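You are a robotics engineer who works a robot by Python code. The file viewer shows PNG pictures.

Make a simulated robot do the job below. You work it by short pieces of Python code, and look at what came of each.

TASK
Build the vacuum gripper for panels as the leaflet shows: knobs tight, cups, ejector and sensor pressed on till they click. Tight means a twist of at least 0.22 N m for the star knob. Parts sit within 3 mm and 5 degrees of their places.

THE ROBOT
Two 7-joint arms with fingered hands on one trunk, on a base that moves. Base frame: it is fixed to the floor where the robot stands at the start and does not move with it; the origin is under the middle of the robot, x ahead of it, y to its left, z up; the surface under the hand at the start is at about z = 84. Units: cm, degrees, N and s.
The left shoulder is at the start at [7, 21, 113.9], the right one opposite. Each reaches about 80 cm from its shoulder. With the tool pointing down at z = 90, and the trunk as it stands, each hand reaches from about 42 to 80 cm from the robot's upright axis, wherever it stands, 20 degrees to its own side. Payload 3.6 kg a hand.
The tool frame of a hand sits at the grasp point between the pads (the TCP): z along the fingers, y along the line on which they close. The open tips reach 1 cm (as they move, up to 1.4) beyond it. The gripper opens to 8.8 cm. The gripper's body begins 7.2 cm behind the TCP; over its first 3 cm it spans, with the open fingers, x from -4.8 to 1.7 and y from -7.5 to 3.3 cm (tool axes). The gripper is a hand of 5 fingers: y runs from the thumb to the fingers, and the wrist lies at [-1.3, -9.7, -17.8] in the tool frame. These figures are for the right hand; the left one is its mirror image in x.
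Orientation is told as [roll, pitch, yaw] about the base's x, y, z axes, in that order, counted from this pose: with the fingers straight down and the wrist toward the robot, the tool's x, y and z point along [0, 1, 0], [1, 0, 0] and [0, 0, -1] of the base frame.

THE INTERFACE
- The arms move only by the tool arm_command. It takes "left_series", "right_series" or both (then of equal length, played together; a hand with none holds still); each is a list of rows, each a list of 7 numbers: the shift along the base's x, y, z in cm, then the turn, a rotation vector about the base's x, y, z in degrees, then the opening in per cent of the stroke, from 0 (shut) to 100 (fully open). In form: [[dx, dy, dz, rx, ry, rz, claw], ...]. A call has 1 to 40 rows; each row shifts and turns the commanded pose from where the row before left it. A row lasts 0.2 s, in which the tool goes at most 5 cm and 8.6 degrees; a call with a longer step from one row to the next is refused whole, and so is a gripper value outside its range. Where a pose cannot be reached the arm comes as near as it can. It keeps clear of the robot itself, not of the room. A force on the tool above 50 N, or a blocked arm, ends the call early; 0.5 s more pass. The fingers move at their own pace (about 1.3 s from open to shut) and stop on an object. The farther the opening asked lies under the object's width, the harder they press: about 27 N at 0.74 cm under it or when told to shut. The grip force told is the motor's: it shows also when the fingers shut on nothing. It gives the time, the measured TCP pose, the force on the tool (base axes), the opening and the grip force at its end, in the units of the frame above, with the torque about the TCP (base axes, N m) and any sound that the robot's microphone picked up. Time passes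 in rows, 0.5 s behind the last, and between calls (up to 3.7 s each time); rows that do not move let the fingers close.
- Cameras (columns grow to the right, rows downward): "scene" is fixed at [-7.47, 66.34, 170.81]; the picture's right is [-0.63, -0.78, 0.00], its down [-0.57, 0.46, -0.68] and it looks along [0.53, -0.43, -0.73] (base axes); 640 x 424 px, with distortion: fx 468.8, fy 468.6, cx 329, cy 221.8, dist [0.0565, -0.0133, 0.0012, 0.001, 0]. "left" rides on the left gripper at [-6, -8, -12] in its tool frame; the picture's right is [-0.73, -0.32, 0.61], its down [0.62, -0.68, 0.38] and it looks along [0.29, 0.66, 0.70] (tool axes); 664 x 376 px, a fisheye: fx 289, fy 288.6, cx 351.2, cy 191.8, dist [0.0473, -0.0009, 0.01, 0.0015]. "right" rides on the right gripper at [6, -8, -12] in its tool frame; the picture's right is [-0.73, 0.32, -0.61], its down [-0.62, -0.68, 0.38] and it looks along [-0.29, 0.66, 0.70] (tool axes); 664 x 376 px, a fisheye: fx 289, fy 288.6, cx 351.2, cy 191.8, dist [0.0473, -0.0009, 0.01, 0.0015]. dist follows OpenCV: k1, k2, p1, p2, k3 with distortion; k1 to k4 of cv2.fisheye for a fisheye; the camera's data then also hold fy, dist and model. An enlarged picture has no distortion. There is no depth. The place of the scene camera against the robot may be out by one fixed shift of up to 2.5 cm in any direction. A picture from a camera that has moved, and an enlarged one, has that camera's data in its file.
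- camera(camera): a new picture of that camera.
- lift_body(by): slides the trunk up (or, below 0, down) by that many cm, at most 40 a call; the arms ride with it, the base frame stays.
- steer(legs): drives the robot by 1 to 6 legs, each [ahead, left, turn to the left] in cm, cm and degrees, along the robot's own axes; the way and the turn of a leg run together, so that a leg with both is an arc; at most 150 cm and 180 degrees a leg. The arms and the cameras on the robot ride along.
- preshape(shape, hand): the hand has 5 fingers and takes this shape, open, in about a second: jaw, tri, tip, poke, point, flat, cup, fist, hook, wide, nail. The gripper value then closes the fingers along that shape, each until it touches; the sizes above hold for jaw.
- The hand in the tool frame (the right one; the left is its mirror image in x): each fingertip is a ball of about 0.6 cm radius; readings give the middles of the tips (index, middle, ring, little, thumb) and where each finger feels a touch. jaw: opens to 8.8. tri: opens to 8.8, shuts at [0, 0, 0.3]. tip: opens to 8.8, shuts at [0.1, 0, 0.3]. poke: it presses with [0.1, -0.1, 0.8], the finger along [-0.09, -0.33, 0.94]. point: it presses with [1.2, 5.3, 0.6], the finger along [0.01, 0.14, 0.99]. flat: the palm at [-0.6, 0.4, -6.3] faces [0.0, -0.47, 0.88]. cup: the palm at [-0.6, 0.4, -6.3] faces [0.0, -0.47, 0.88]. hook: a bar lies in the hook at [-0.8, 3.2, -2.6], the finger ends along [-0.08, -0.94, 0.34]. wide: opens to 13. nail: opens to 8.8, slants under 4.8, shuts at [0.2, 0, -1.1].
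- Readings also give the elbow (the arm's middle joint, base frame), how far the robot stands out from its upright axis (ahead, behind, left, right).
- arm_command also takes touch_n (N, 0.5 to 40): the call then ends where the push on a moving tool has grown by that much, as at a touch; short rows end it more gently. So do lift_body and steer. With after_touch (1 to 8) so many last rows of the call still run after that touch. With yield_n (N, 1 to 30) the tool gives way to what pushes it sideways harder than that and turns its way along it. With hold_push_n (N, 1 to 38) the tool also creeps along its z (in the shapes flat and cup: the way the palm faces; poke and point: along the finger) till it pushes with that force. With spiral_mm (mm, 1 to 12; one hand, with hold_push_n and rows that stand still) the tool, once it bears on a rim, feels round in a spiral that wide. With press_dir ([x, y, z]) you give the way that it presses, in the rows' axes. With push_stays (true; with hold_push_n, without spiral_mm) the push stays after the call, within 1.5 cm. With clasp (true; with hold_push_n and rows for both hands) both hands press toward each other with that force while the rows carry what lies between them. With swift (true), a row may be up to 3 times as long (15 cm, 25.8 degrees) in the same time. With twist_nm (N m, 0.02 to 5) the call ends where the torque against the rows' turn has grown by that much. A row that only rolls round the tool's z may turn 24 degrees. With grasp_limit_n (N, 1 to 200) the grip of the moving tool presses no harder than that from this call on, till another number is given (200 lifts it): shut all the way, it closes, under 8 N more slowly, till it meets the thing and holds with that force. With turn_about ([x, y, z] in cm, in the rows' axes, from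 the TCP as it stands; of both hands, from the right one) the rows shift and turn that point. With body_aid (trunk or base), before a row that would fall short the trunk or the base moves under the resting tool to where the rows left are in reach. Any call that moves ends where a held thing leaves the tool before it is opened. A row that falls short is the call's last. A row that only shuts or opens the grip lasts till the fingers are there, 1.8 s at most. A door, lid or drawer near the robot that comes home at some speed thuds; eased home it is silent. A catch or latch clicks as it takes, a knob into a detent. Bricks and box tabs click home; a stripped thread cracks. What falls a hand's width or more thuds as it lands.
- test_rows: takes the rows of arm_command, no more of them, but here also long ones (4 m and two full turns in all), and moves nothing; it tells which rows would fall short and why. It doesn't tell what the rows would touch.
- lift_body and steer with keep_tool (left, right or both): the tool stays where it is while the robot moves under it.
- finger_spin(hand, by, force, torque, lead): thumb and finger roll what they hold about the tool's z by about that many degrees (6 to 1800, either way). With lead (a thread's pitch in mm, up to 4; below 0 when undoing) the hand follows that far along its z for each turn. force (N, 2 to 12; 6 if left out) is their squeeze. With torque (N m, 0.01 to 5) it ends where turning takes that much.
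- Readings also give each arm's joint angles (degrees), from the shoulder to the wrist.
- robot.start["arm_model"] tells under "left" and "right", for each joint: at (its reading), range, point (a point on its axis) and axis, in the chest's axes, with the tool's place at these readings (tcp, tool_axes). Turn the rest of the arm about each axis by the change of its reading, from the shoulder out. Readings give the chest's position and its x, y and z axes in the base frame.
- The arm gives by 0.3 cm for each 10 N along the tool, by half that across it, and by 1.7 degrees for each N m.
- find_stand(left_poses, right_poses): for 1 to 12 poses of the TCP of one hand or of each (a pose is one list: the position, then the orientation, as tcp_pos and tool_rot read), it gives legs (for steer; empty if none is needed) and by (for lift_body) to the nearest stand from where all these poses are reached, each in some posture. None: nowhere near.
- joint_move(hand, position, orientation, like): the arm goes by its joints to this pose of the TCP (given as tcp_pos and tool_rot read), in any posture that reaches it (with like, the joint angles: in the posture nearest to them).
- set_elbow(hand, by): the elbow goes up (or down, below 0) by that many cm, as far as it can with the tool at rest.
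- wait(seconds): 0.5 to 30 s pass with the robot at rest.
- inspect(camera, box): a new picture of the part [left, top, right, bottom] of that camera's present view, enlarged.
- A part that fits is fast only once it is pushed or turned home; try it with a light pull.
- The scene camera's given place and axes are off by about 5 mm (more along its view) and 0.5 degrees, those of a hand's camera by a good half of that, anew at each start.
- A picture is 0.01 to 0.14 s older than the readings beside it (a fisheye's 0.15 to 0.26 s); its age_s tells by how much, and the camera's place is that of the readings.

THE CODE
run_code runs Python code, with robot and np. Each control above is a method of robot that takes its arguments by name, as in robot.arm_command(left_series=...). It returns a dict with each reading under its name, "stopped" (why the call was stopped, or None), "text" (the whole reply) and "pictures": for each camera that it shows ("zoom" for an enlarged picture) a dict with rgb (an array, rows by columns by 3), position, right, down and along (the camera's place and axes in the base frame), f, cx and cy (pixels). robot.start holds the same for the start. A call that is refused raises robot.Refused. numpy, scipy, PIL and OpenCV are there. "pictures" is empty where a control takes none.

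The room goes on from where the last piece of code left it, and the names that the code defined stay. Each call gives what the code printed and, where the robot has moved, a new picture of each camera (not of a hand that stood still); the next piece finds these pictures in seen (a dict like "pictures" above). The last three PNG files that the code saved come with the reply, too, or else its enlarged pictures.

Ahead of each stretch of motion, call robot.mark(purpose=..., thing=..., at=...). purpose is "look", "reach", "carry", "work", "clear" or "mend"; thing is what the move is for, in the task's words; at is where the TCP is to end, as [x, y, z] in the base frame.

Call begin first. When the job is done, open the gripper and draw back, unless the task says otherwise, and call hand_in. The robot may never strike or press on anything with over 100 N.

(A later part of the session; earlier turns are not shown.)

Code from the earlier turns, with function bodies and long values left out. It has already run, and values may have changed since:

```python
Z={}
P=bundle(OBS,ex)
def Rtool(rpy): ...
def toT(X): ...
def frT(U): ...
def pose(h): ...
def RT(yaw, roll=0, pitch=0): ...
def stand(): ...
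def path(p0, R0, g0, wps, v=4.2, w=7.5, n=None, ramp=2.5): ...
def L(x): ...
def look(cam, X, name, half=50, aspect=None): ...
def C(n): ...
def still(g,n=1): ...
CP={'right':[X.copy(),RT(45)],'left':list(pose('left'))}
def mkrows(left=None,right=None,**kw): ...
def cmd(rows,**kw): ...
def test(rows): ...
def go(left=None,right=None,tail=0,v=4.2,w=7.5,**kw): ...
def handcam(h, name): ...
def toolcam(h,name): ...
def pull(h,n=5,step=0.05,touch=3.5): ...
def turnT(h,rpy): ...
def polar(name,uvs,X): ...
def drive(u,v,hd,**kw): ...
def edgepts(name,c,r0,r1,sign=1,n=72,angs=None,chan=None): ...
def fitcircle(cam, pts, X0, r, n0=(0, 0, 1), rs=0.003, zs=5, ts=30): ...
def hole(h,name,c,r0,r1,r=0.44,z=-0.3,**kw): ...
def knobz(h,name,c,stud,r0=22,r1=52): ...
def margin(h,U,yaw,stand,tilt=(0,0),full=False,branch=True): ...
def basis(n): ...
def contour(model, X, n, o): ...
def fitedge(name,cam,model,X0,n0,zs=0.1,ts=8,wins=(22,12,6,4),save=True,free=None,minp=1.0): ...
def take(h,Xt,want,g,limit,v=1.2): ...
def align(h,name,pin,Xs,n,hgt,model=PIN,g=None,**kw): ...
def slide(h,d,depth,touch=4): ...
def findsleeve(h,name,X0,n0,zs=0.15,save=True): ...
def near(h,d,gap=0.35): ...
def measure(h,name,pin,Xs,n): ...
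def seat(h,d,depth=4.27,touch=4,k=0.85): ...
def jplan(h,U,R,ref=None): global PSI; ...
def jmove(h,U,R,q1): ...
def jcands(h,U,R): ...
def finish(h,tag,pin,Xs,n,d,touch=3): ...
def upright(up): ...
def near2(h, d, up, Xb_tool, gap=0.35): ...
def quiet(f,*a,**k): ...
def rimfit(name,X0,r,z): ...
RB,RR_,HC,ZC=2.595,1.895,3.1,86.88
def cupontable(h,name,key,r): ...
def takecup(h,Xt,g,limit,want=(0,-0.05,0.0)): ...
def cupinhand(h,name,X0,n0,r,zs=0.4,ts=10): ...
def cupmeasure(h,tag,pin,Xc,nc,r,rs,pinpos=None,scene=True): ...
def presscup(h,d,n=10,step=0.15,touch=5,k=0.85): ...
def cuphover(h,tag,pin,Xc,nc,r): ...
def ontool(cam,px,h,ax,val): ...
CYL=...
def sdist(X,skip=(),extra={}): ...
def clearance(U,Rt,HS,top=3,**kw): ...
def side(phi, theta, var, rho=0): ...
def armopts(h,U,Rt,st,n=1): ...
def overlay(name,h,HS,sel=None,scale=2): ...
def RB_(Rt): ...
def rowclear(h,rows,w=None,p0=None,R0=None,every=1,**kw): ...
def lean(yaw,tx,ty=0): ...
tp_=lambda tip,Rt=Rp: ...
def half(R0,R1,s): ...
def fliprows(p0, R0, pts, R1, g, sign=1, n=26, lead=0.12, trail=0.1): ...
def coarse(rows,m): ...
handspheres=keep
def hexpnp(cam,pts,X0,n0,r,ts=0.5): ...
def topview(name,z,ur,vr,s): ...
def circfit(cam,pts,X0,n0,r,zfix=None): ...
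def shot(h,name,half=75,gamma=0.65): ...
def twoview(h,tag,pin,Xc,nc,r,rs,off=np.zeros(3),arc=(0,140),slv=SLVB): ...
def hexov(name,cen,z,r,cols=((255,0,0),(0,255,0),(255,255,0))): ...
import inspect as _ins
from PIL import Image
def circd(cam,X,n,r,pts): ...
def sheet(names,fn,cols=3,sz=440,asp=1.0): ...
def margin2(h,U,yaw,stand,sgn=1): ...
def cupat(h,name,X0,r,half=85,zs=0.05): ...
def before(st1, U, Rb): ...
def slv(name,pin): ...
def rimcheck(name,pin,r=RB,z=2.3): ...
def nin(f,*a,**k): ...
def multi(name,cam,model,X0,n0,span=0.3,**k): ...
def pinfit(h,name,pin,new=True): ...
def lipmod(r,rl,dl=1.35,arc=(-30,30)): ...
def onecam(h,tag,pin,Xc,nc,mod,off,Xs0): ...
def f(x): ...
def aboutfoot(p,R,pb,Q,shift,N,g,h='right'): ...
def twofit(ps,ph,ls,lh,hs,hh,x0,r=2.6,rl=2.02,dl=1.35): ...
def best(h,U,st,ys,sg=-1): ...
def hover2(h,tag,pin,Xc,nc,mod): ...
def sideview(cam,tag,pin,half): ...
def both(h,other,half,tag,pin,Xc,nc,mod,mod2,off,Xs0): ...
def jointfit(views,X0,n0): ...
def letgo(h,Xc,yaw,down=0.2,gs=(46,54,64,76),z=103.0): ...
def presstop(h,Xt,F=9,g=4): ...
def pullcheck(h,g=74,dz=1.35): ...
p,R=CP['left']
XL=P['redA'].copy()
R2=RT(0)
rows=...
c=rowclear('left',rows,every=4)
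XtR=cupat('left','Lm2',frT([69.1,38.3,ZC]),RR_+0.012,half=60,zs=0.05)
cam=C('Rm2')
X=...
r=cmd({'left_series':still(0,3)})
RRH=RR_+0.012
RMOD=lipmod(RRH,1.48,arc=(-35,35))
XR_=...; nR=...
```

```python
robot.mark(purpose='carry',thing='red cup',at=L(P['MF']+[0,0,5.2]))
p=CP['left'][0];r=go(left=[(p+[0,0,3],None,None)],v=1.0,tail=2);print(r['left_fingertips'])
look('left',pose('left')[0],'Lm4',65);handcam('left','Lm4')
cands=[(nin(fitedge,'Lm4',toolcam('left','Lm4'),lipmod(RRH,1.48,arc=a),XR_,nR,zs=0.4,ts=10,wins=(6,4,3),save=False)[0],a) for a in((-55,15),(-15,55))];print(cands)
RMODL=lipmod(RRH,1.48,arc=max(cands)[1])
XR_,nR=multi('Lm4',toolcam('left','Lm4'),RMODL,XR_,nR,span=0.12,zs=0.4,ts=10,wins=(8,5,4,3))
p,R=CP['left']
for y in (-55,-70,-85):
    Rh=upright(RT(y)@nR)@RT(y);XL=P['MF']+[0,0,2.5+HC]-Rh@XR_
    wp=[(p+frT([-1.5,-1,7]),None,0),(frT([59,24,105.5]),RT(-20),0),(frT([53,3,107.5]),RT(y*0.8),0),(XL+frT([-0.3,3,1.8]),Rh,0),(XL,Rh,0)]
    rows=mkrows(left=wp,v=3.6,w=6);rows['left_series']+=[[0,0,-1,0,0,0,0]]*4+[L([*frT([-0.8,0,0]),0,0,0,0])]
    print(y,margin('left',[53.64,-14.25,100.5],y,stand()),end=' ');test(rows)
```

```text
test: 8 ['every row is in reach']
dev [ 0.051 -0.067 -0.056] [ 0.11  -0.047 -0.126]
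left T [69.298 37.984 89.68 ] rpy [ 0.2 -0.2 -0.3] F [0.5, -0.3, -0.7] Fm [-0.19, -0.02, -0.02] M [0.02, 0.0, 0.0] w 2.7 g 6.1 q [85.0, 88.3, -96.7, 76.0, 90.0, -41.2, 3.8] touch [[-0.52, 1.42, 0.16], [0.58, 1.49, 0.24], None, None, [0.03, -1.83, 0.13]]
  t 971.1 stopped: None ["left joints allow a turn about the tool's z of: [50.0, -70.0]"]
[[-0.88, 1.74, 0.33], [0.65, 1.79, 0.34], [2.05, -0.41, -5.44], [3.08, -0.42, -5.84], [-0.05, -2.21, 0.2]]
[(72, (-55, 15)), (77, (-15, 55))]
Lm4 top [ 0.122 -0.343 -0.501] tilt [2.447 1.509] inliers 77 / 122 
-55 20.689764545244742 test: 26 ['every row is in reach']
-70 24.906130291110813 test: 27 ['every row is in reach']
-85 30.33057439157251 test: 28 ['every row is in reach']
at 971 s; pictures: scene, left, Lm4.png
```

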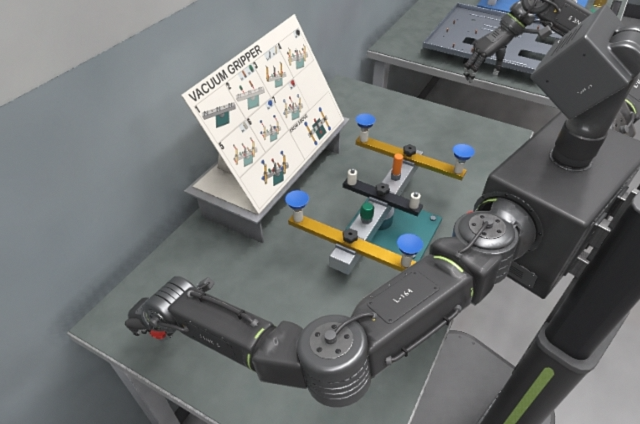

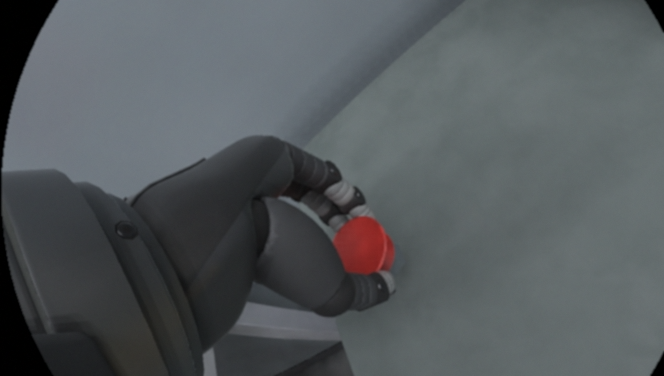

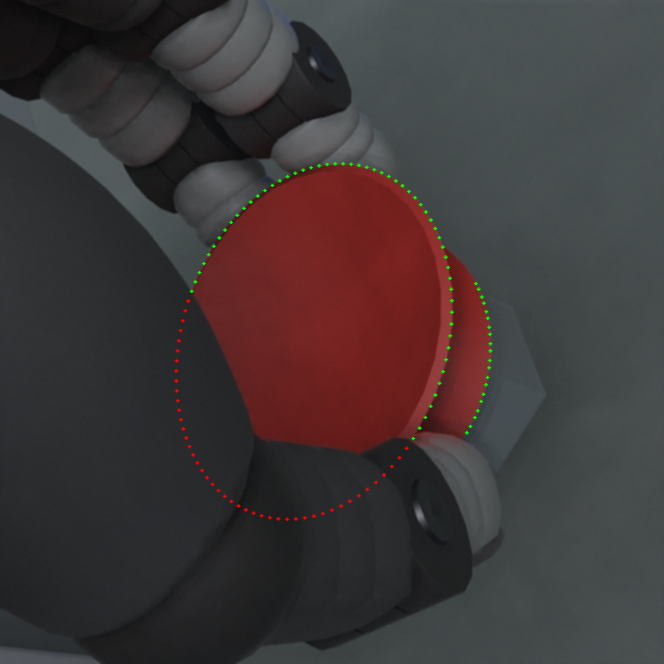

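```python
del CYL['redA']
y=-70
Rh=upright(RT(y)@nR)@RT(y);XL=P['MF']+[0,0,2.5+HC]-Rh@XR_
wp=[(p+frT([-1.5,-1,7]),None,0),(frT([59,24,105.5]),RT(-20),0),(frT([53,3,107.5]),RT(y*0.8),0),(XL+frT([-0.3,3,1.8]),Rh,0),(XL,Rh,0)]
rows=mkrows(left=wp,v=3.6,w=6);rows['left_series']+=still(0,2);assert test(rows);c=rowclear('left',rows,w=3,every=4);print(c);assert c>1.5
r=cmd(rows);print(toT(r['left_elbow']),r['left_fingertips'])
XR_,nR,dL,upL,XpMF,offL=hover2('left','m5','MF',XR_,nR,RMODL)
print(sideview('right','m5','MF',18))
```

```text
test: 24 ['every row is in reach']
0 [69.2 38.  90.4] [(5.71, 'table', 'thumb'), (21.86, 'shelf', 'camera')]
4 [ 65.2  34.1 100.7] [(16.03, 'table', 'thumb'), (20.23, 'shelf', 'camera')]
8 [ 58.7  23.3 105.6] [(12.86, 'shelf', 'index'), (17.16, 'LF', 'index')]
12 [ 54.8  10.9 107.2] [(6.86, 'shelf', 'little'), (7.07, 'LF', 'index')]
16 [ 52.6  -2.4 107.1] [(7.44, 'LF', 'thumb'), (8.26, 'shelf', 'little')]
20 [ 53.6 -14.1 103.9] [(4.66, 'MF', 'thumb'), (7.57, 'shelf', 'little')]
23 [ 53.7 -14.6 103.5] [(4.18, 'MF', 'thumb'), (7.5, 'shelf', 'little')]
4.18
dev [ 0.027  0.043 -0.121] [-0.167  0.05  -0.072]
left T [ 53.697 -14.58  103.37 ] rpy [  2.3  -1.6 -70.1] F [0.1, 0.0, -0.2] Fm [-0.23, -0.06, 0.01] M [-0.01, 0.01, -0.03] w 2.61 g 7.4 q [98.2, 49.3, -85.1, 119.7, 86.3, -60.4, 18.5] touch [[-0.52, 1.35, 0.2], [0.63, 1.56, 0.1], None, None, [-0.06, -1.73, 0.14]]
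  t 976.8 stopped: None ["left joints allow a turn about the tool's z of: [90.0, -150.0]"]
[ 45.678  23.811 116.82 ] [[-0.88, 1.74, 0.33], [0.65, 1.79, 0.34], [2.03, -0.4, -5.49], [3.08, -0.42, -5.84], [-0.11, -2.15, 0.21]]
Lm5p top [55.165  7.057 98.412] tilt [-0.083  0.03 ] inliers 84 / 103 
Lm5p top [55.161  7.004 98.415] tilt [ 0.008 -0.008] inliers 94 / 103 
sleeve [ 53.816 -14.028  98.412] pin [ 53.792 -14.076  98.415] known [ 53.642 -14.254  98.388]
Lm5c top [ 0.154 -0.295 -0.568] tilt [1.286 1.662] inliers 77 / 122 
foot [ 53.807 -14.272 101.022] lean [-0.904 -0.239] move [-0.015  0.196 -2.608]
('Rm5s', array([55.16 ,  7.665, 98.242]))
at 977 s; pictures: scene, left, Lm5p.png, Lm5c.png, Rm5s.png
```

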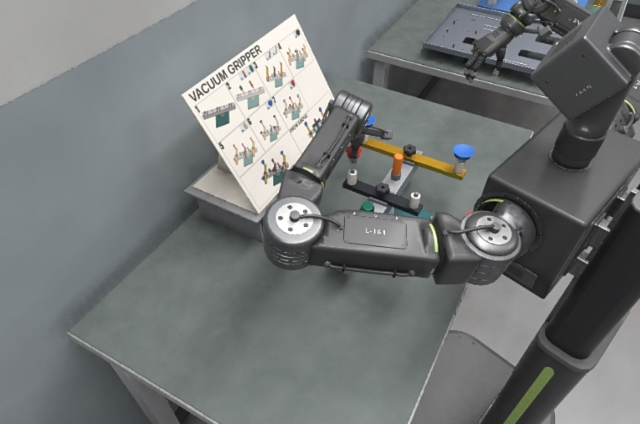

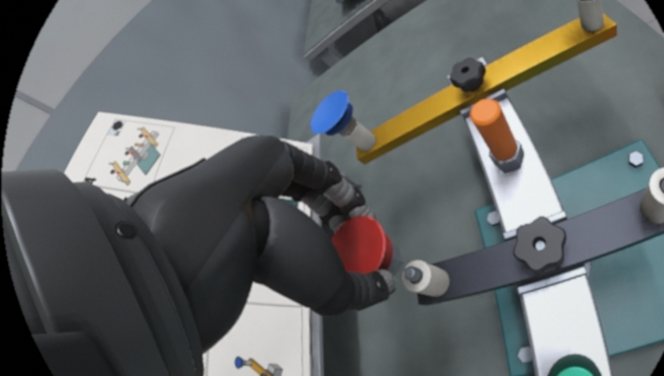

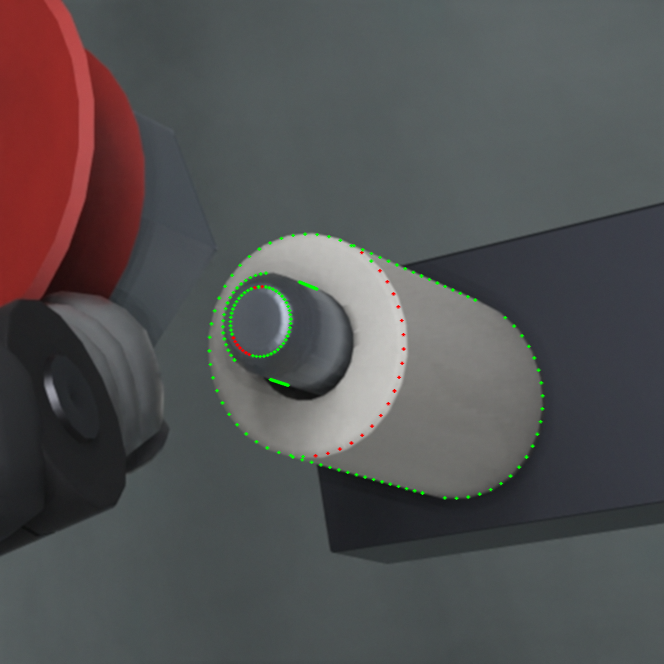

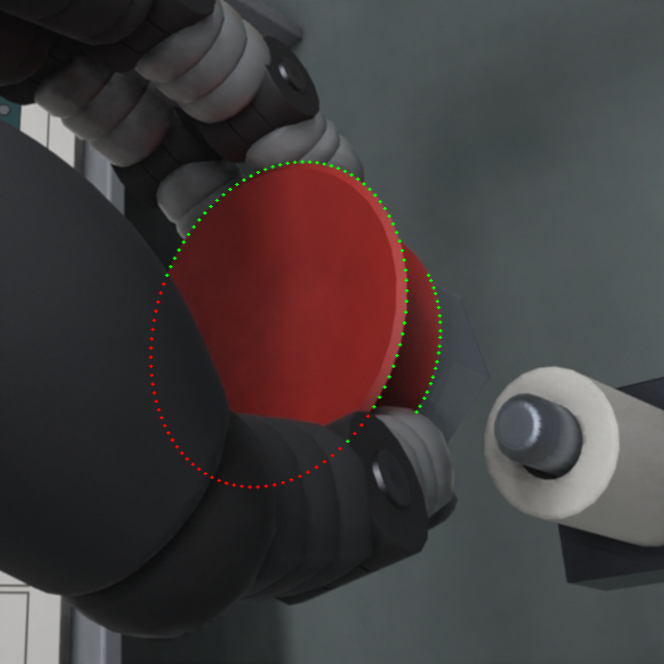

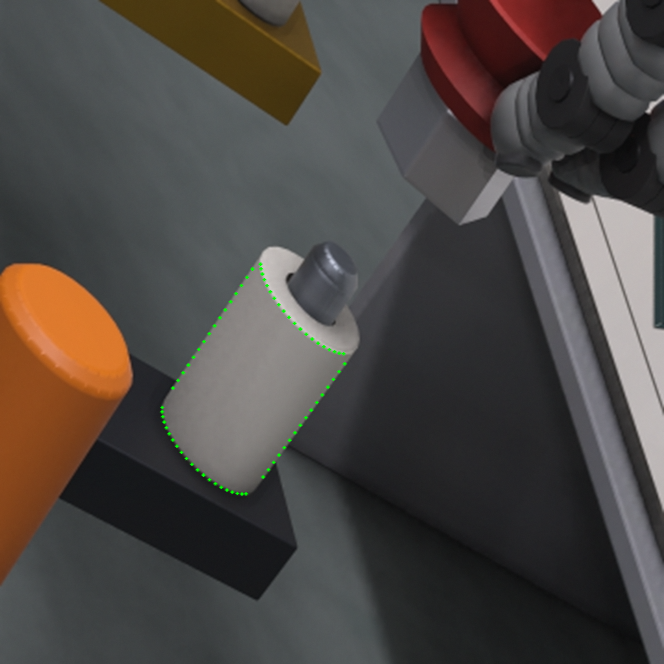

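```python
p=CP['left'][0];tgt=p+dL*[0.7,0.7,1]+[0,0,0.45]
go(left=[(p+(tgt-p)*[1,1,.55],None,None),(tgt,None,None)],v=0.8,tail=2)
RMOD2=lipmod(RR_,1.475,arc=(-80,80))
XR_,nR,dL,upL=both('left','right',18,'m6','MF',XR_,nR,RMODL,RMOD2,offL,XpMF)
```

```text
test: 8 ['every row is in reach']
dev [-0.047 -0.031  0.107] [-0.125  0.038 -0.054]
left T [ 53.619 -14.506 101.41 ] rpy [  2.3  -1.6 -70.1] F [0.4, 0.0, -1.1] Fm [-0.18, 0.14, -0.31] M [-0.01, -0.01, 0.02] w 2.61 g 7.3 q [95.8, 49.9, -86.2, 120.7, 83.3, -58.7, 19.1] touch [[-0.51, 1.27, 0.14], [0.58, 1.55, 0.21], None, None, [-0.09, -1.69, 0.07]]
  t 978.5 stopped: None ["left joints allow a turn about the tool's z of: [90.0, -150.0]"]
Lm6 top [55.058  7.035 98.414] tilt [0.001 0.003] inliers 53 / 53 
one camera: move [-0.075  0.048 -0.427] lean [-1.037 -0.031]
joint fit [(77, 122), (107, 146)]
two cameras: move [-0.241  0.137 -0.264] lean [-1.953 -0.318]
at 979 s; pictures: scene, left, Lm6.png, Rm6s.png
```

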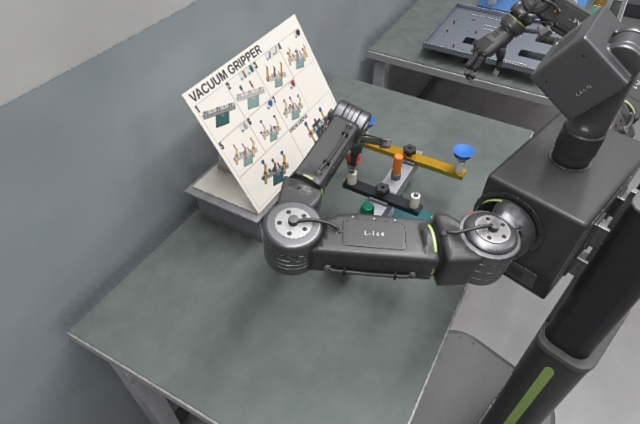

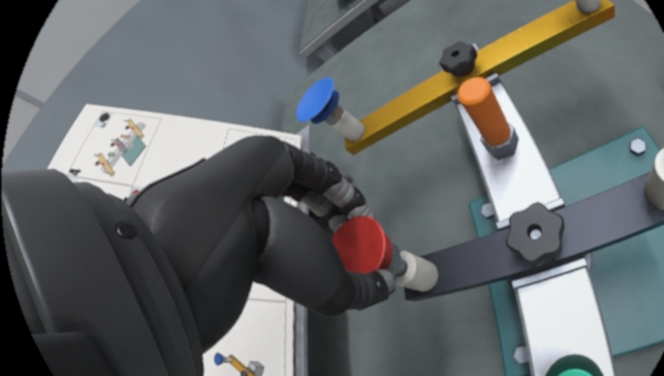

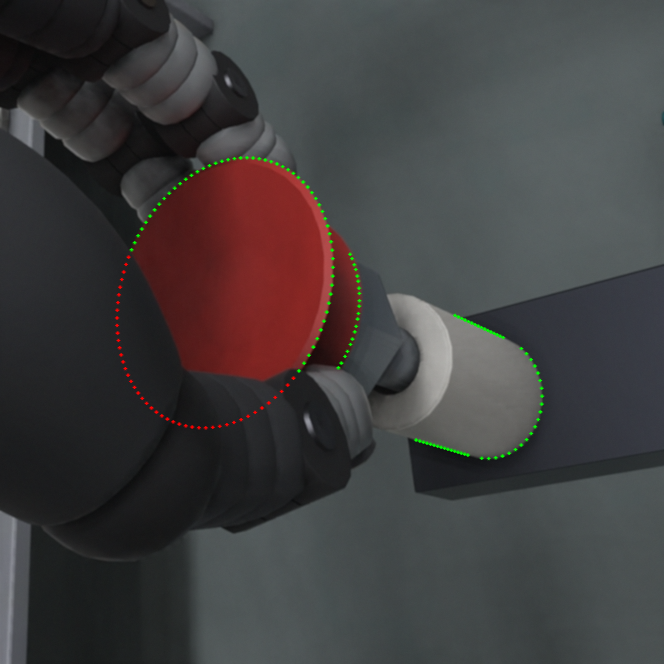

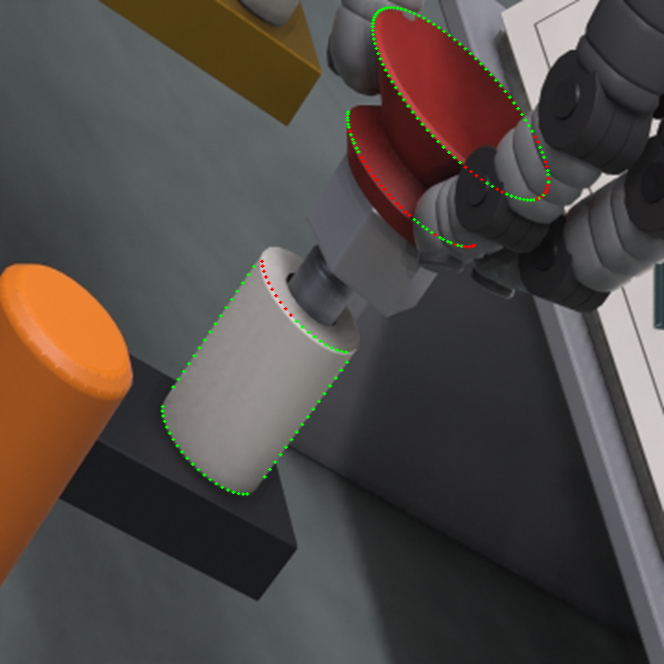

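```python
dd=frT([-0.23,0.13,0])
r=cmd({'left_series':[L([*dd,0,0,0,0])]+still(0,2)})
XR_,nR,dL,upL=both('left','right',18,'m7','MF',XR_,nR,RMODL,RMOD2,offL,XpMF)
```

```text
dev [ 0.019 -0.131  0.09 ] [-0.094  0.028 -0.04 ]
left T [ 53.442 -14.489 101.42 ] rpy [  2.3  -1.6 -70.1] F [0.8, 0.6, -2.0] Fm [0.07, -0.6, 0.27] M [0.01, -0.02, 0.0] w 2.61 g 6.8 q [95.8, 50.1, -86.2, 121.3, 83.0, -58.7, 19.5] touch [[-0.53, 1.32, 0.19], [0.52, 1.5, 0.24], None, None, [-0.02, -1.64, 0.04]]
  t 979.3 stopped: None ["left joints allow a turn about the tool's z of: [90.0, -150.0]"]
Lm7 top [55.096  7.08  98.416] tilt [ 0.001 -0.002] inliers 53 / 53 
one camera: move [ 0.143 -0.027 -0.373] lean [-0.884 -0.321]
joint fit [(79, 122), (88, 146)]
two cameras: move [ 0.08  -0.056 -0.338] lean [-1.62 -1.39]
at 979 s; pictures: scene, Lm7.png, Rm7s.png
```

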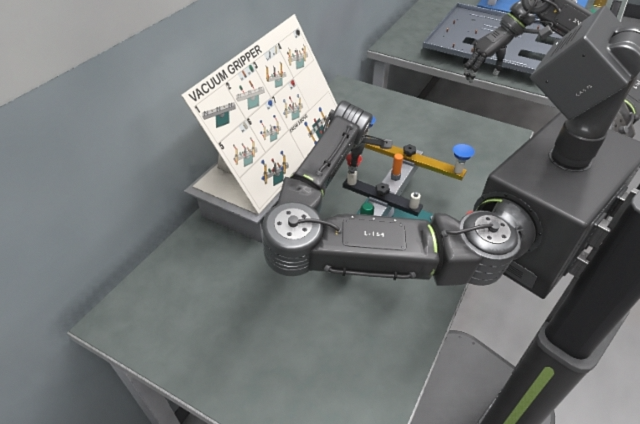

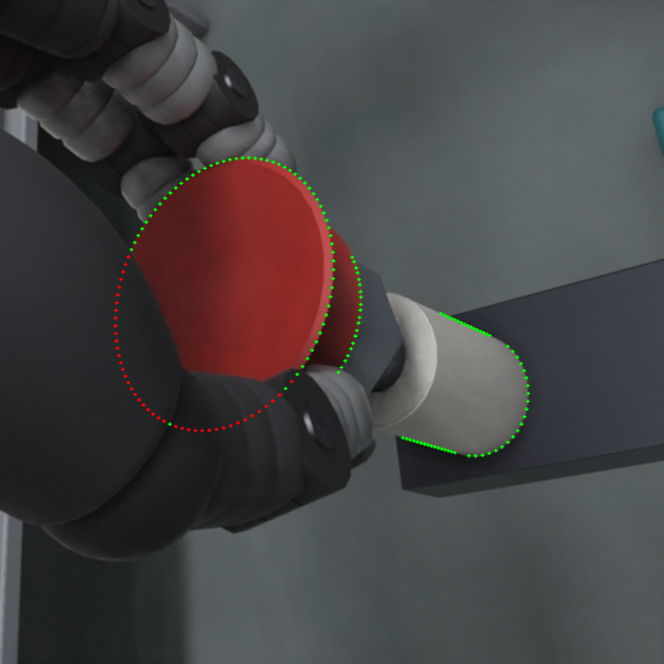

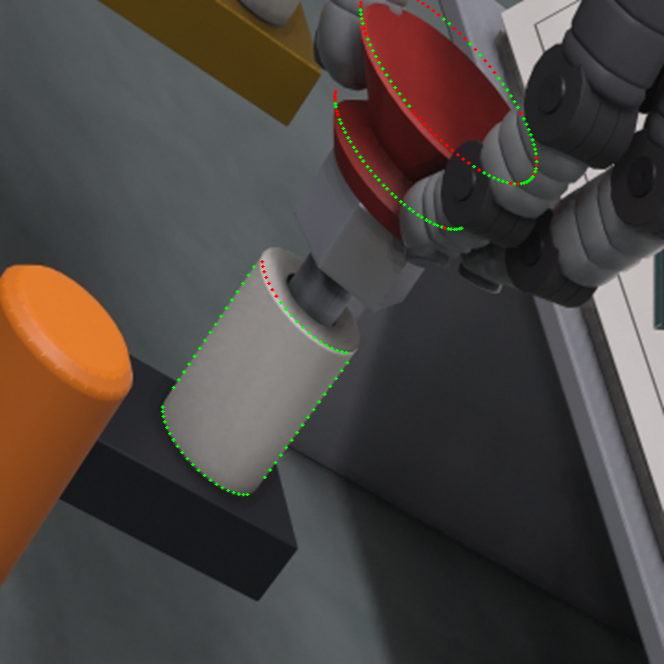

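```python
dd=frT([-0.02,0.05,0])
r=cmd({'left_series':[L([dd[0],dd[1],-0.1,0,0,0,0])]+[[0,0,-0.13,0,0,0,0]]*5+still(0,1)},touch_n=2.5);print(r['left_fingertips'])
XR_,nR,dL,upL=both('left','right',18,'m8','MF',XR_,nR,RMODL,RMOD2,offL,XpMF)
```

```text
dev [-0.119  0.052 -0.012] [-0.071  0.021 -0.03 ]
left T [ 53.287 -14.286 100.59 ] rpy [  2.3  -1.6 -70.1] F [0.2, -0.2, 0.5] Fm None M [0.0, -0.01, -0.01] w 2.62 g 6.9 q [94.9, 50.5, -86.6, 121.8, 81.9, -58.1, 19.7] touch [[-0.57, 1.36, 0.21], [0.52, 1.5, 0.22], None, None, [0.02, -1.81, 0.25]]
  t 981.0 stopped: None ["left joints allow a turn about the tool's z of: [100.0, -150.0]"]
[[-0.88, 1.74, 0.33], [0.65, 1.79, 0.34], [2.03, -0.4, -5.49], [3.08, -0.42, -5.84], [-0.05, -2.16, 0.16]]
Lm8 top [54.985  6.998 98.408] tilt [ 0.003 -0.007] inliers 53 / 53 
one camera: move [ 0.196 -0.161  0.328] lean [-1.568 -0.685]
joint fit [(78, 122), (105, 146)]
two cameras: move [ 0.147 -0.061  0.422] lean [-1.441  0.347]
at 981 s; pictures: scene, left, Lm8.png, Rm8s.png
```

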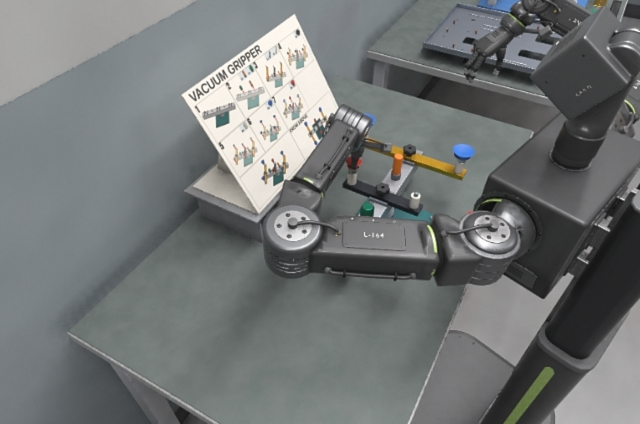

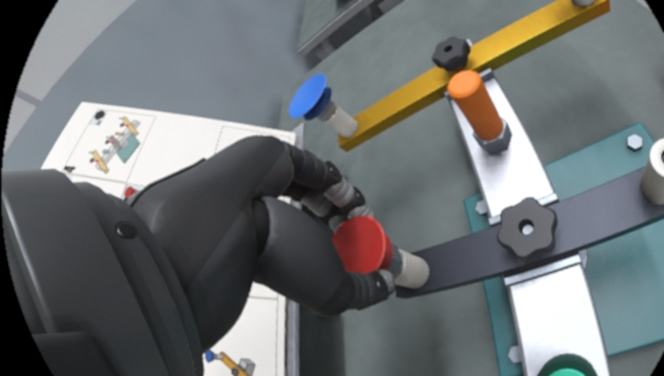

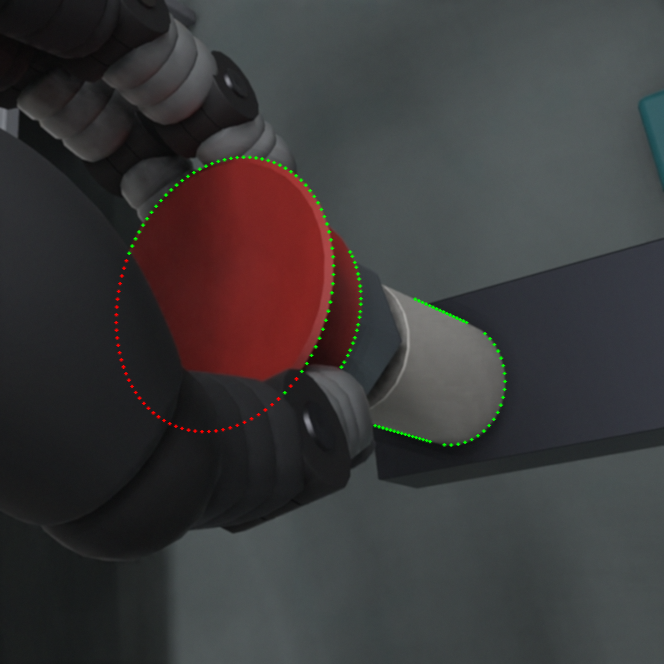

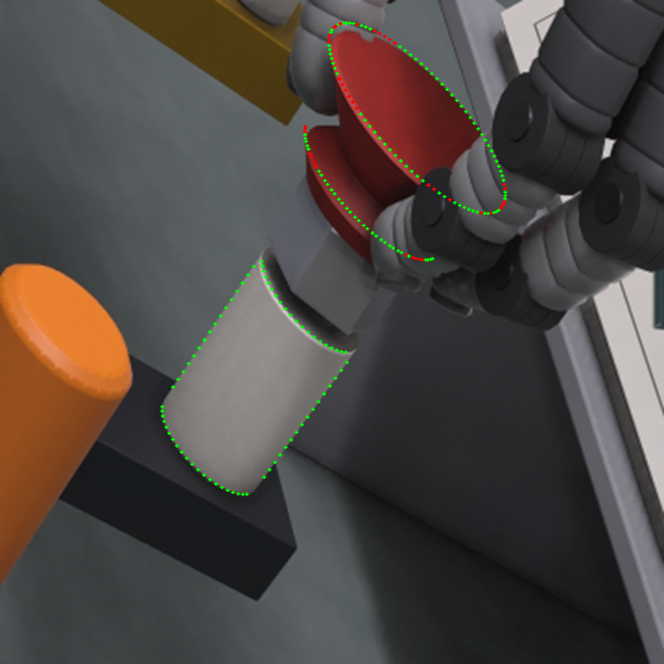

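```python
robot.mark(purpose='work',thing='red cup',at=L(pose('left')[0]-[0,0,0.5]))
dd=frT([0.05,-0.03,0])
r=cmd({'left_series':[L([dd[0],dd[1],-0.08,0,0,0,0])]+[[0,0,-0.08,0,0,0,0]]*6+still(0,1)},touch_n=6,grasp_limit_n=10);print(r['left_fingertips'])
sideview('right','m9','MF',18)
look('left',pose('left')[0]-[0,0,1.8],'Lm9',80);Image.fromarray(Z['Lm9']['rgb']).save('Lm9.png')
```

```text
dev [ 0.044 -0.057  0.141] [ 0.014 -0.059  0.08 ]
left T [ 53.472 -14.415 100.18 ] rpy [  2.4  -1.6 -70. ] F [1.8, -0.5, 2.4] Fm None M [0.03, 0.03, 0.03] w 2.56 g 9.8 q [94.4, 50.5, -86.8, 121.7, 81.3, -57.7, 19.6] touch [[-0.61, 1.26, 0.22], [0.67, 1.46, 0.19], None, None, [-0.01, -1.63, 0.1]]
  t 982.7 stopped: None ["left joints allow a turn about the tool's z of: [100.0, -150.0]", 'heard: snap']
[[-0.75, 1.56, 0.42], [0.73, 1.74, 0.36], [2.03, -0.4, -5.49], [3.08, -0.42, -5.84], [0.04, -2.05, 0.2]]
at 983 s; pictures: scene, left, Rm9s.png, Lm9.png
```

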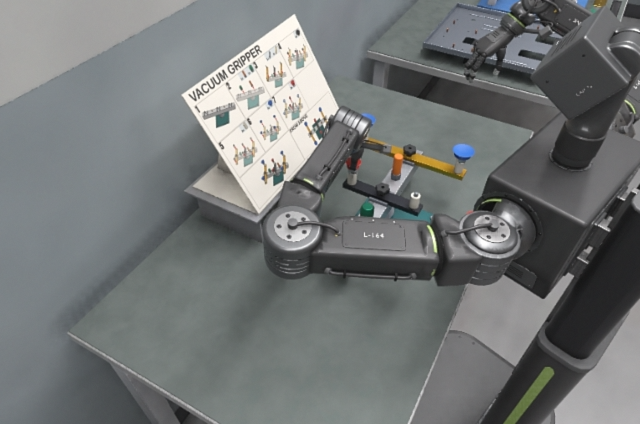

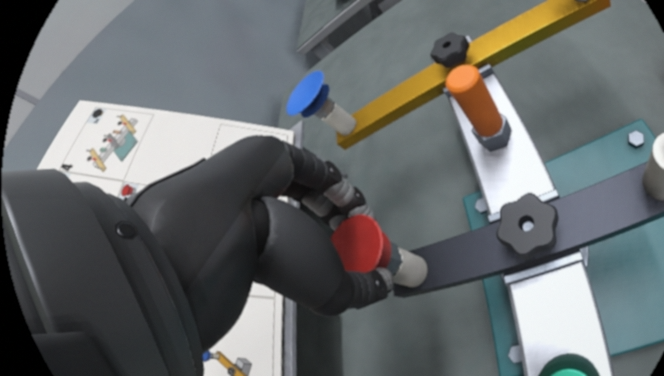

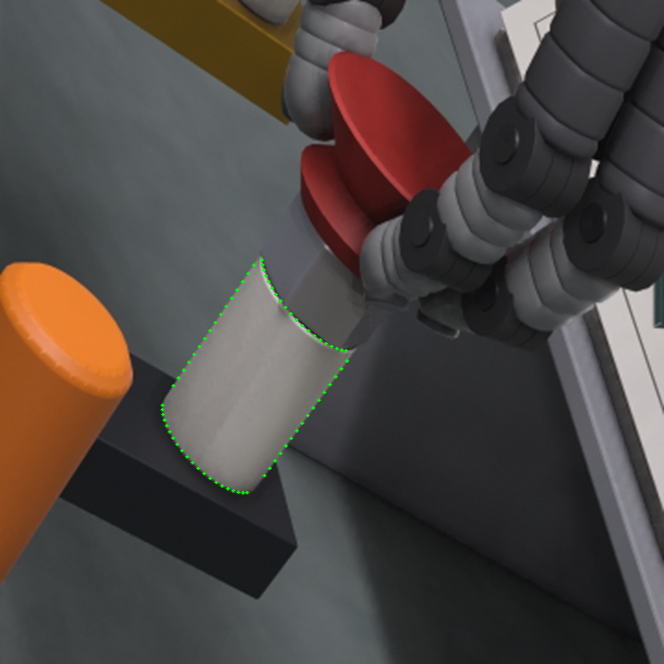

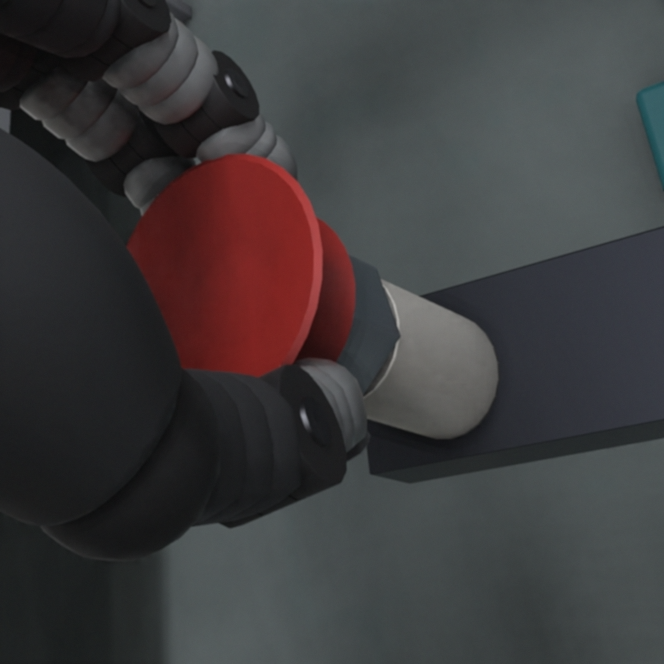

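```python
r=pull('left',n=12,step=0.06,touch=6.5)
sideview('right','ma','MF',18)
for st in [(-14,-12,-5,114),(-14,-12,-15,114),(-12,-10,-15,114),(-16,-10,-10,114),(-10,-8,-15,114)]:
    print(st,'redB',[(y,float(margin2('right',[24.52,-25.18,86.9],y,st,-1)[0])) for y in (60,80,100,120)],'MN',[(y,float(margin2('right',[37.2,-14.01,101],y,st,-1)[0])) for y in (40,60,80,100)])
```

```text
resync [ 0.04  -0.025 -0.404] [-0.131 -0.036 -0.143]
left T [ 53.48  -14.396 100.39 ] rpy [  2.3  -1.7 -70.2] F [-2.0, -0.9, -2.5] Fm None M [0.0, 0.03, -0.08] w 2.32 g 10.1 q [94.4, 50.4, -86.6, 121.5, 81.7, -57.9, 19.4] touch [[-0.65, 1.38, 0.28], [0.73, 1.5, 0.21], None, None, [0.05, -1.71, 0.18]]
  t 985.6 stopped: stopped in row 12 (left hand): the force on the tool changed by as much as was asked; the commanded pose now lies on the row's line, as far along as the tool got ["left joints allow a turn about the tool's z of: [100.0, -150.0]", "stopped in row 12 (left hand): the force on the tool changed by as much as was asked; the commanded pose now lies on the row's line, as far along as the tool got"]
rose 0.21
(-14, -12, -5, 114) redB [(60, 15.3), (80, 22.6), (100, 30.3), (120, 26.6)] MN [(40, 36.4), (60, 35.8), (80, 31.9), (100, 20.3)]
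(-14, -12, -15, 114) redB [(60, 23.8), (80, 31.5), (100, 33.8), (120, 23.7)] MN [(40, 33.8), (60, 34.9), (80, 27.9), (100, 15.1)]
(-12, -10, -15, 114) redB [(60, 19.5), (80, 27.0), (100, 31.6), (120, 25.4)] MN [(40, 35.8), (60, 38.3), (80, 30.6), (100, 16.3)]
(-16, -10, -10, 114) redB [(60, 24.1), (80, 31.9), (100, 29.4), (120, 23.9)] MN [(40, 36.6), (60, 38.0), (80, 29.0), (100, 13.4)]
(-10, -8, -15, 114) redB [(60, 15.6), (80, 23.0), (100, 30.5), (120, 23.5)] MN [(40, 36.8), (60, 38.7), (80, 32.3), (100, 19.2)]
at 986 s; pictures: scene, Rmas.png
```

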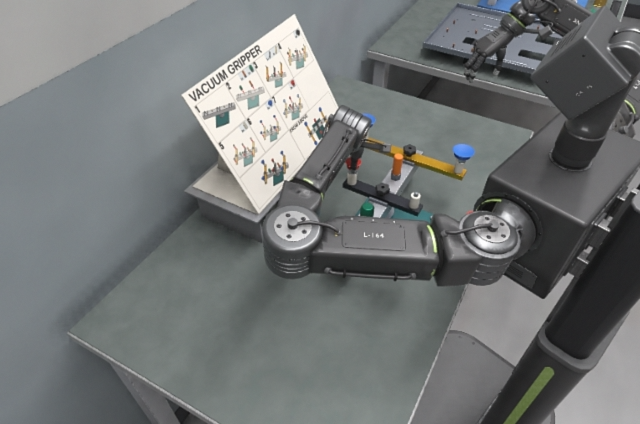

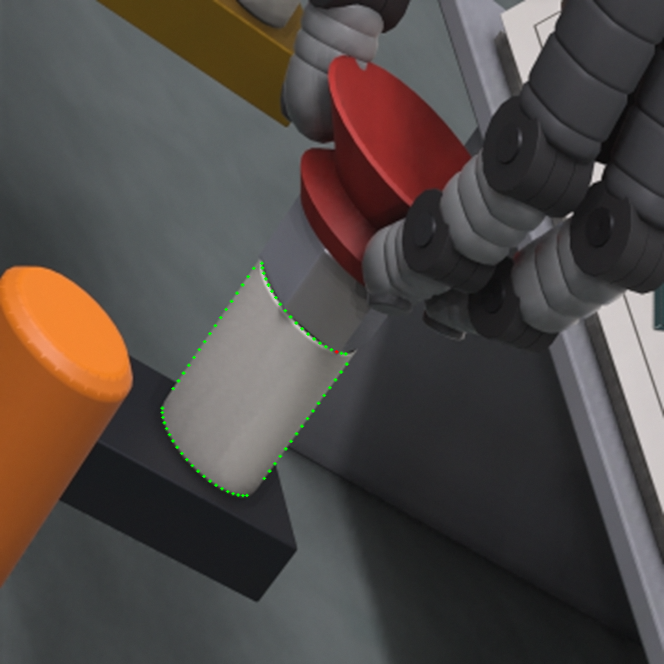

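```python
CYL['MF']=((53.6,-14.25),1.9,(94,100.7))
p,R=CP['left']
rows={'left_series':still(45,1)+still(64,1)+path(p,R,64,[(p+[0,0,3.4],None,64),(frT([51,-7,107]),None,66),(frT([45,27,107]),RT(-30),70)],v=4.4)}
assert test(rows);c=rowclear('left',rows,every=4)
robot.mark(purpose='clear',thing='red cup',at=L(frT([45,27,107])))
r=cmd(rows);print(toT(r['left_elbow']))
robot.mark(purpose='reach',thing='red cup',at=L([*P['redB'][:2],ZC]))
r=drive(-14,-11,-15)
p,R=CP['right'];XR=P['redB'].copy();XR[2]=ZC+3.2
for y in (70,80,90,100):
    wp=[(frT([19,-38,103]),RT((y+49)/2),66),(XR+frT([-1.2,-0.5,4]),RT(y),66),(XR,RT(y),66),(XR-[0,0,3.5],RT(y),60),(XR+frT([-1,0,9]),None,30),(frT([27,-20,105]),None,30),(frT([37.2,-14,104]),RT(70),30),(frT([37.2,-14,100]),RT(70),30)]
    rows=mkrows(right=wp,v=4.2);print(y,end=' ');test(rows)
```

```text
test: 16 ['every row is in reach']
0 [ 53.5 -14.4 100.4] [(-0.02, 'MF', 'thumb'), (5.33, 'barM', 'thumb')]
4 [ 52.5 -11.5 106.1] [(4.61, 'MF', 'index'), (8.71, 'shelf', 'little')]
8 [ 48.3   4.2 107. ] [(8.34, 'LF', 'index'), (9.95, 'knobL', 'thumb')]
12 [ 45.6  20.3 107. ] [(16.14, 'LF', 'index'), (16.21, 'knobL', 'index')]
15 [ 45.  27. 107.] [(22.14, 'LF', 'index'), (22.29, 'beam', 'index')]
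dev [-0.225  0.224 -0.06 ] [ 0.212  0.071 -0.   ]
left T [ 44.775  27.224 106.94 ] rpy [  0.2   0.1 -30. ] F [0.5, 0.1, 0.7] Fm None M [0.02, 0.02, -0.03] w 6.26 g 0.0 q [84.3, 128.9, -64.5, 126.8, 114.7, -68.4, -14.7] touch None
  t 991.4 stopped: None ["left joints allow a turn about the tool's z of: [60.0, -120.0]"]
[  9.473  37.988 116.61 ]
left T [ 23.535  25.89  106.92 ] rpy [  0.3   0.1 -29.8] F [-0.1, 0.3, -0.3] Fm None M [-0.02, 0.02, -0.04] w 6.26 g 0.1 q [84.2, 128.8, -64.5, 126.9, 114.7, -68.4, -14.6] touch None
right T [ 15.471 -56.584 107.49 ] rpy [-1.7  0.  48.8] F [0.1, 0.1, 0.2] Fm None M [0.01, -0.02, -0.03] w 6.37 g 0.0 q [139.5, 88.7, -118.5, 106.8, -58.5, 81.4, 137.1] touch None
  t 993.7 stopped: None []
stand (np.float64(-14.5), np.float64(-10.8), -15.1, 113.79)
70 test: 22 ['every row is in reach']
80 test: 22 ['every row is in reach']
90 test: 22 ['every row is in reach']
100 test: 24 ['every row is in reach']
at 994 s; pictures: scene, right, left
```

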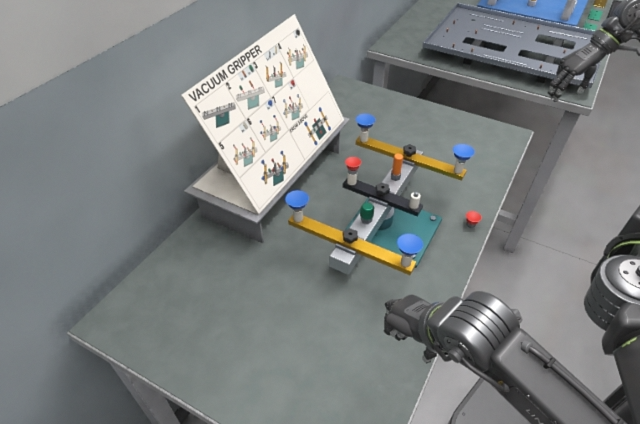

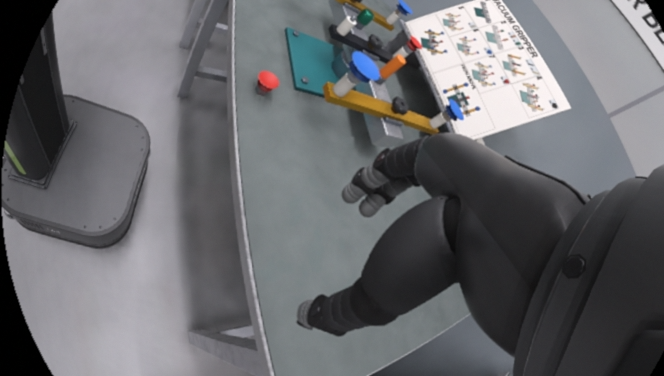

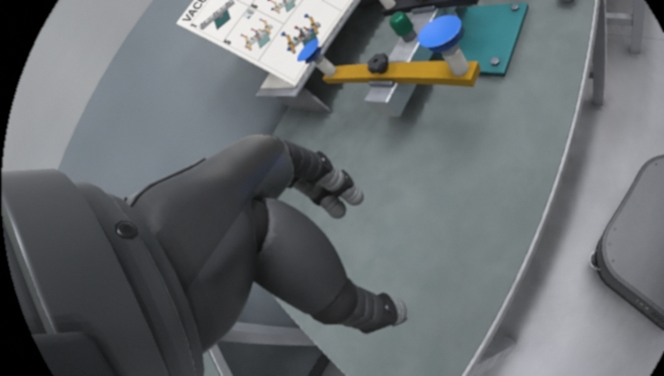

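```python
for y in (50,60,70,80,90,100,110):
    HS=handspheres(5.5,'right');print(y,[clearance(np.array([24.55,-25.15,z]),Rtool([0,0,y]),HS,top=3)[:3] for z in (86.7,)],[clearance(np.array([24.55,-25.15,z]),Rtool([0,0,y]),HS,top=1)[0] for z in (91,95,99)])
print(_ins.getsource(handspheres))
```

```text
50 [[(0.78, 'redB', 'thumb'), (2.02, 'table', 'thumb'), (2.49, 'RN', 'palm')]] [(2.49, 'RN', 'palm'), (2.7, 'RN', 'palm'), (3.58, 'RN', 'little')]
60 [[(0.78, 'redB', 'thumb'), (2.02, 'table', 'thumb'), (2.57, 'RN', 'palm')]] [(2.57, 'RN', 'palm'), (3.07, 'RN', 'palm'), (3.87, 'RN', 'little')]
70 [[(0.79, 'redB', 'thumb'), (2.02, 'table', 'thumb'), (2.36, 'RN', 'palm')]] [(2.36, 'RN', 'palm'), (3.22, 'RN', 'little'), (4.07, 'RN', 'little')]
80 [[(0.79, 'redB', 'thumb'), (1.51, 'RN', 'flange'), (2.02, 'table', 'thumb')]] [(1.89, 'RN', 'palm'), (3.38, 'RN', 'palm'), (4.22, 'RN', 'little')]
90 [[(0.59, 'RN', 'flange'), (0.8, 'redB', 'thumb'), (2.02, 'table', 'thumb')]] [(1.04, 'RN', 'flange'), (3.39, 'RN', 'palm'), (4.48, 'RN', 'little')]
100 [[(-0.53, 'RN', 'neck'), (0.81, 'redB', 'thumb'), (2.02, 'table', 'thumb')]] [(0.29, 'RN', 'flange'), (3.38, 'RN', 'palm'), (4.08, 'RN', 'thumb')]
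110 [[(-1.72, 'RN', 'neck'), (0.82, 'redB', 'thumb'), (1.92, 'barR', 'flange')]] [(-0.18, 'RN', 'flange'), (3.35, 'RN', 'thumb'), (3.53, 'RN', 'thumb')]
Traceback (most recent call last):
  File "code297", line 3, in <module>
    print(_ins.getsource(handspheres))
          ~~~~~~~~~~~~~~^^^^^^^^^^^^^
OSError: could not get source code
at 994 s; pictures: none, as the robot has not moved
```

```python
y=68;p,R=CP['right']
wp=[(frT([18,-40,102]),RT(58),68),(XR+frT([-1.8,-0.8,4]),RT(y),66),(XR,RT(y),66)]
rows=mkrows(right=wp,v=4.0);ex={'right_series':rows['right_series']+[[0,0,-1.2,0,0,0,60]]*3};assert test(ex)
c=rowclear('right',rows,every=3);assert c>1.5
rows['right_series']+=still(66,1)
r=cmd(rows);print(toT(r['right_elbow']))
XtR=cupat('right','Rn2',frT([24.55,-25.15,ZC]),RRH,half=60,zs=0.05)
```

```text
test: 16 ['every row is in reach']
0 [ 15.5 -55.9 107.3] [(22.74, 'table', 'index'), (23.68, 'RN', 'index')]
3 [ 16.5 -46.7 104.6] [(15.62, 'RN', 'index'), (18.53, 'barR', 'index')]
6 [ 19.  -36.7 100.6] [(8.32, 'RN', 'index'), (10.84, 'barR', 'index')]
9 [ 22.2 -27.3  95.7] [(3.72, 'RN', 'little'), (6.76, 'barR', 'little')]
12 [ 24.5 -25.2  90.1] [(2.44, 'RN', 'palm'), (2.6, 'redB', 'thumb')]
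dev [ 0.09  -0.074  0.4  ] [-0.1  0.1  0.2]
right T [ 24.608 -25.251  90.48 ] rpy [ 0.1  0.1 68.2] F [-0.1, 0.6, -0.3] Fm None M [0.0, -0.01, 0.01] w 5.85 g 0.0 q [113.0, 36.4, -127.9, 118.6, -71.7, 24.8, 161.8] touch None
  t 997.6 stopped: None ["right joints allow a turn about the tool's z of: [0.0, -340.0]"]
[  6.677 -55.269 121.97 ]
Rn2 top [ 32.189 -14.266  86.841] tilt [ 0.152 -0.225] inliers 102 / 102 
rim [ 24.545 -25.242  86.841] lean [ 0.057 -0.265] in tool [ 0.062 -0.016  3.53 ]
at 998 s; pictures: scene, right, Rn2.png
```

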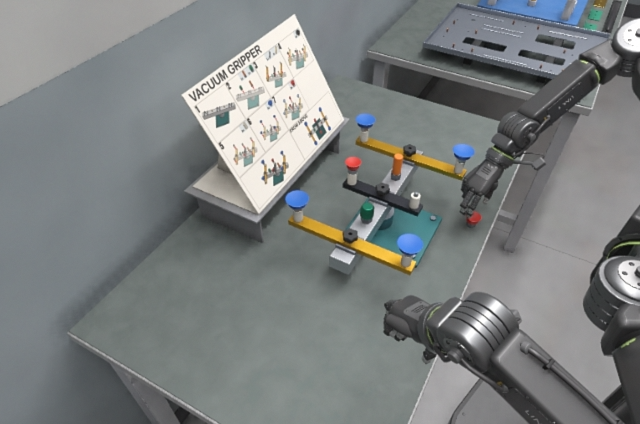

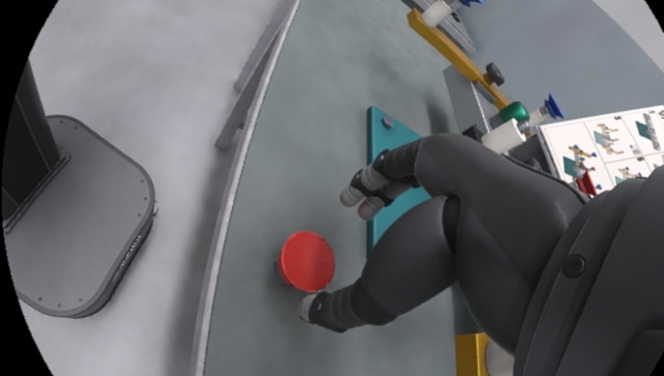

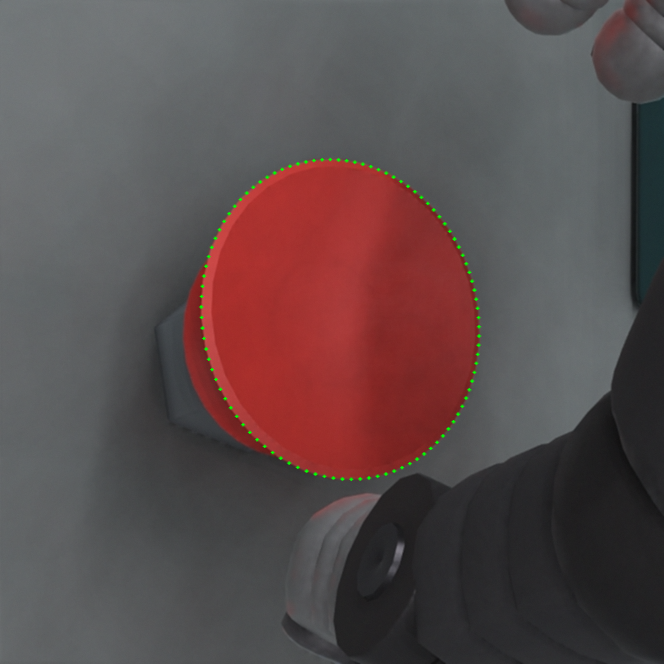

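```python
r=takecup('right',XtR,58,7,want=(0.0,-0.12,-0.05))
r=cmd({'right_series':still(0,3)});print(r['right_fingertips'])
look('right',pose('right')[0],'Rn3',65);handcam('right','Rn3')
RMODR=lipmod(RRH,1.48,arc=(-55,15))
XR_,nR=multi('Rn3',toolcam('right','Rn3'),RMODR,np.array([0,-0.25,-0.35]),np.array([0,0,-1.]),span=0.18,zs=0.4,ts=10,wins=(14,8,5,4,3))
```

```text
move [-0.021  0.119 -3.58 ]
test: 8 ['every row is in reach']
dev [-0.098 -0.154  0.16 ] [-0.075  0.075  0.15 ]
right T [ 24.422 -25.23   86.76 ] rpy [ 0.1  0.1 68.2] F [0.4, -0.2, -0.9] Fm [-0.05, -0.13, 0.07] M [0.03, -0.02, -0.01] w 2.65 g 6.7 q [109.7, 34.0, -131.7, 117.2, -76.9, 19.7, 164.1] touch [[0.6, 1.5, 0.24], [-0.67, 1.57, 0.21], None, None, [0.04, -1.8, -0.04]]
  t 1000.8 stopped: None ["right joints allow a turn about the tool's z of: [0.0, -340.0]"]
[[0.66, 1.83, 0.44], [-0.67, 1.97, 0.24], [-2.15, -0.63, -5.02], [-2.98, -0.73, -5.59], [0.0, -2.12, 0.16]]
dev [-0.073 -0.115  0.12 ] [-0.056  0.056  0.112]
right T [ 24.422 -25.23   86.76 ] rpy [ 0.1  0.1 68.2] F [0.1, -0.4, 0.5] Fm [0.04, 0.23, -0.07] M [-0.02, -0.02, -0.03] w 2.55 g 7.3 q [109.7, 34.0, -131.7, 117.2, -76.9, 19.7, 164.1] touch [[0.61, 1.43, 0.2], [-0.55, 1.5, 0.19], None, None, [0.04, -1.78, -0.02]]
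  t 1001.5 stopped: None ["right joints allow a turn about the tool's z of: [0.0, -340.0]"]
[[0.66, 1.83, 0.44], [-0.72, 1.79, 0.32], [-2.14, -0.63, -5.3], [-3.03, -0.54, -5.7], [0.0, -2.12, 0.16]]
Rn3 top [ 0.023 -0.21  -0.509] tilt [-0.025  0.646] inliers 80 / 122
at 1002 s; pictures: scene, right, Rn3.png
```

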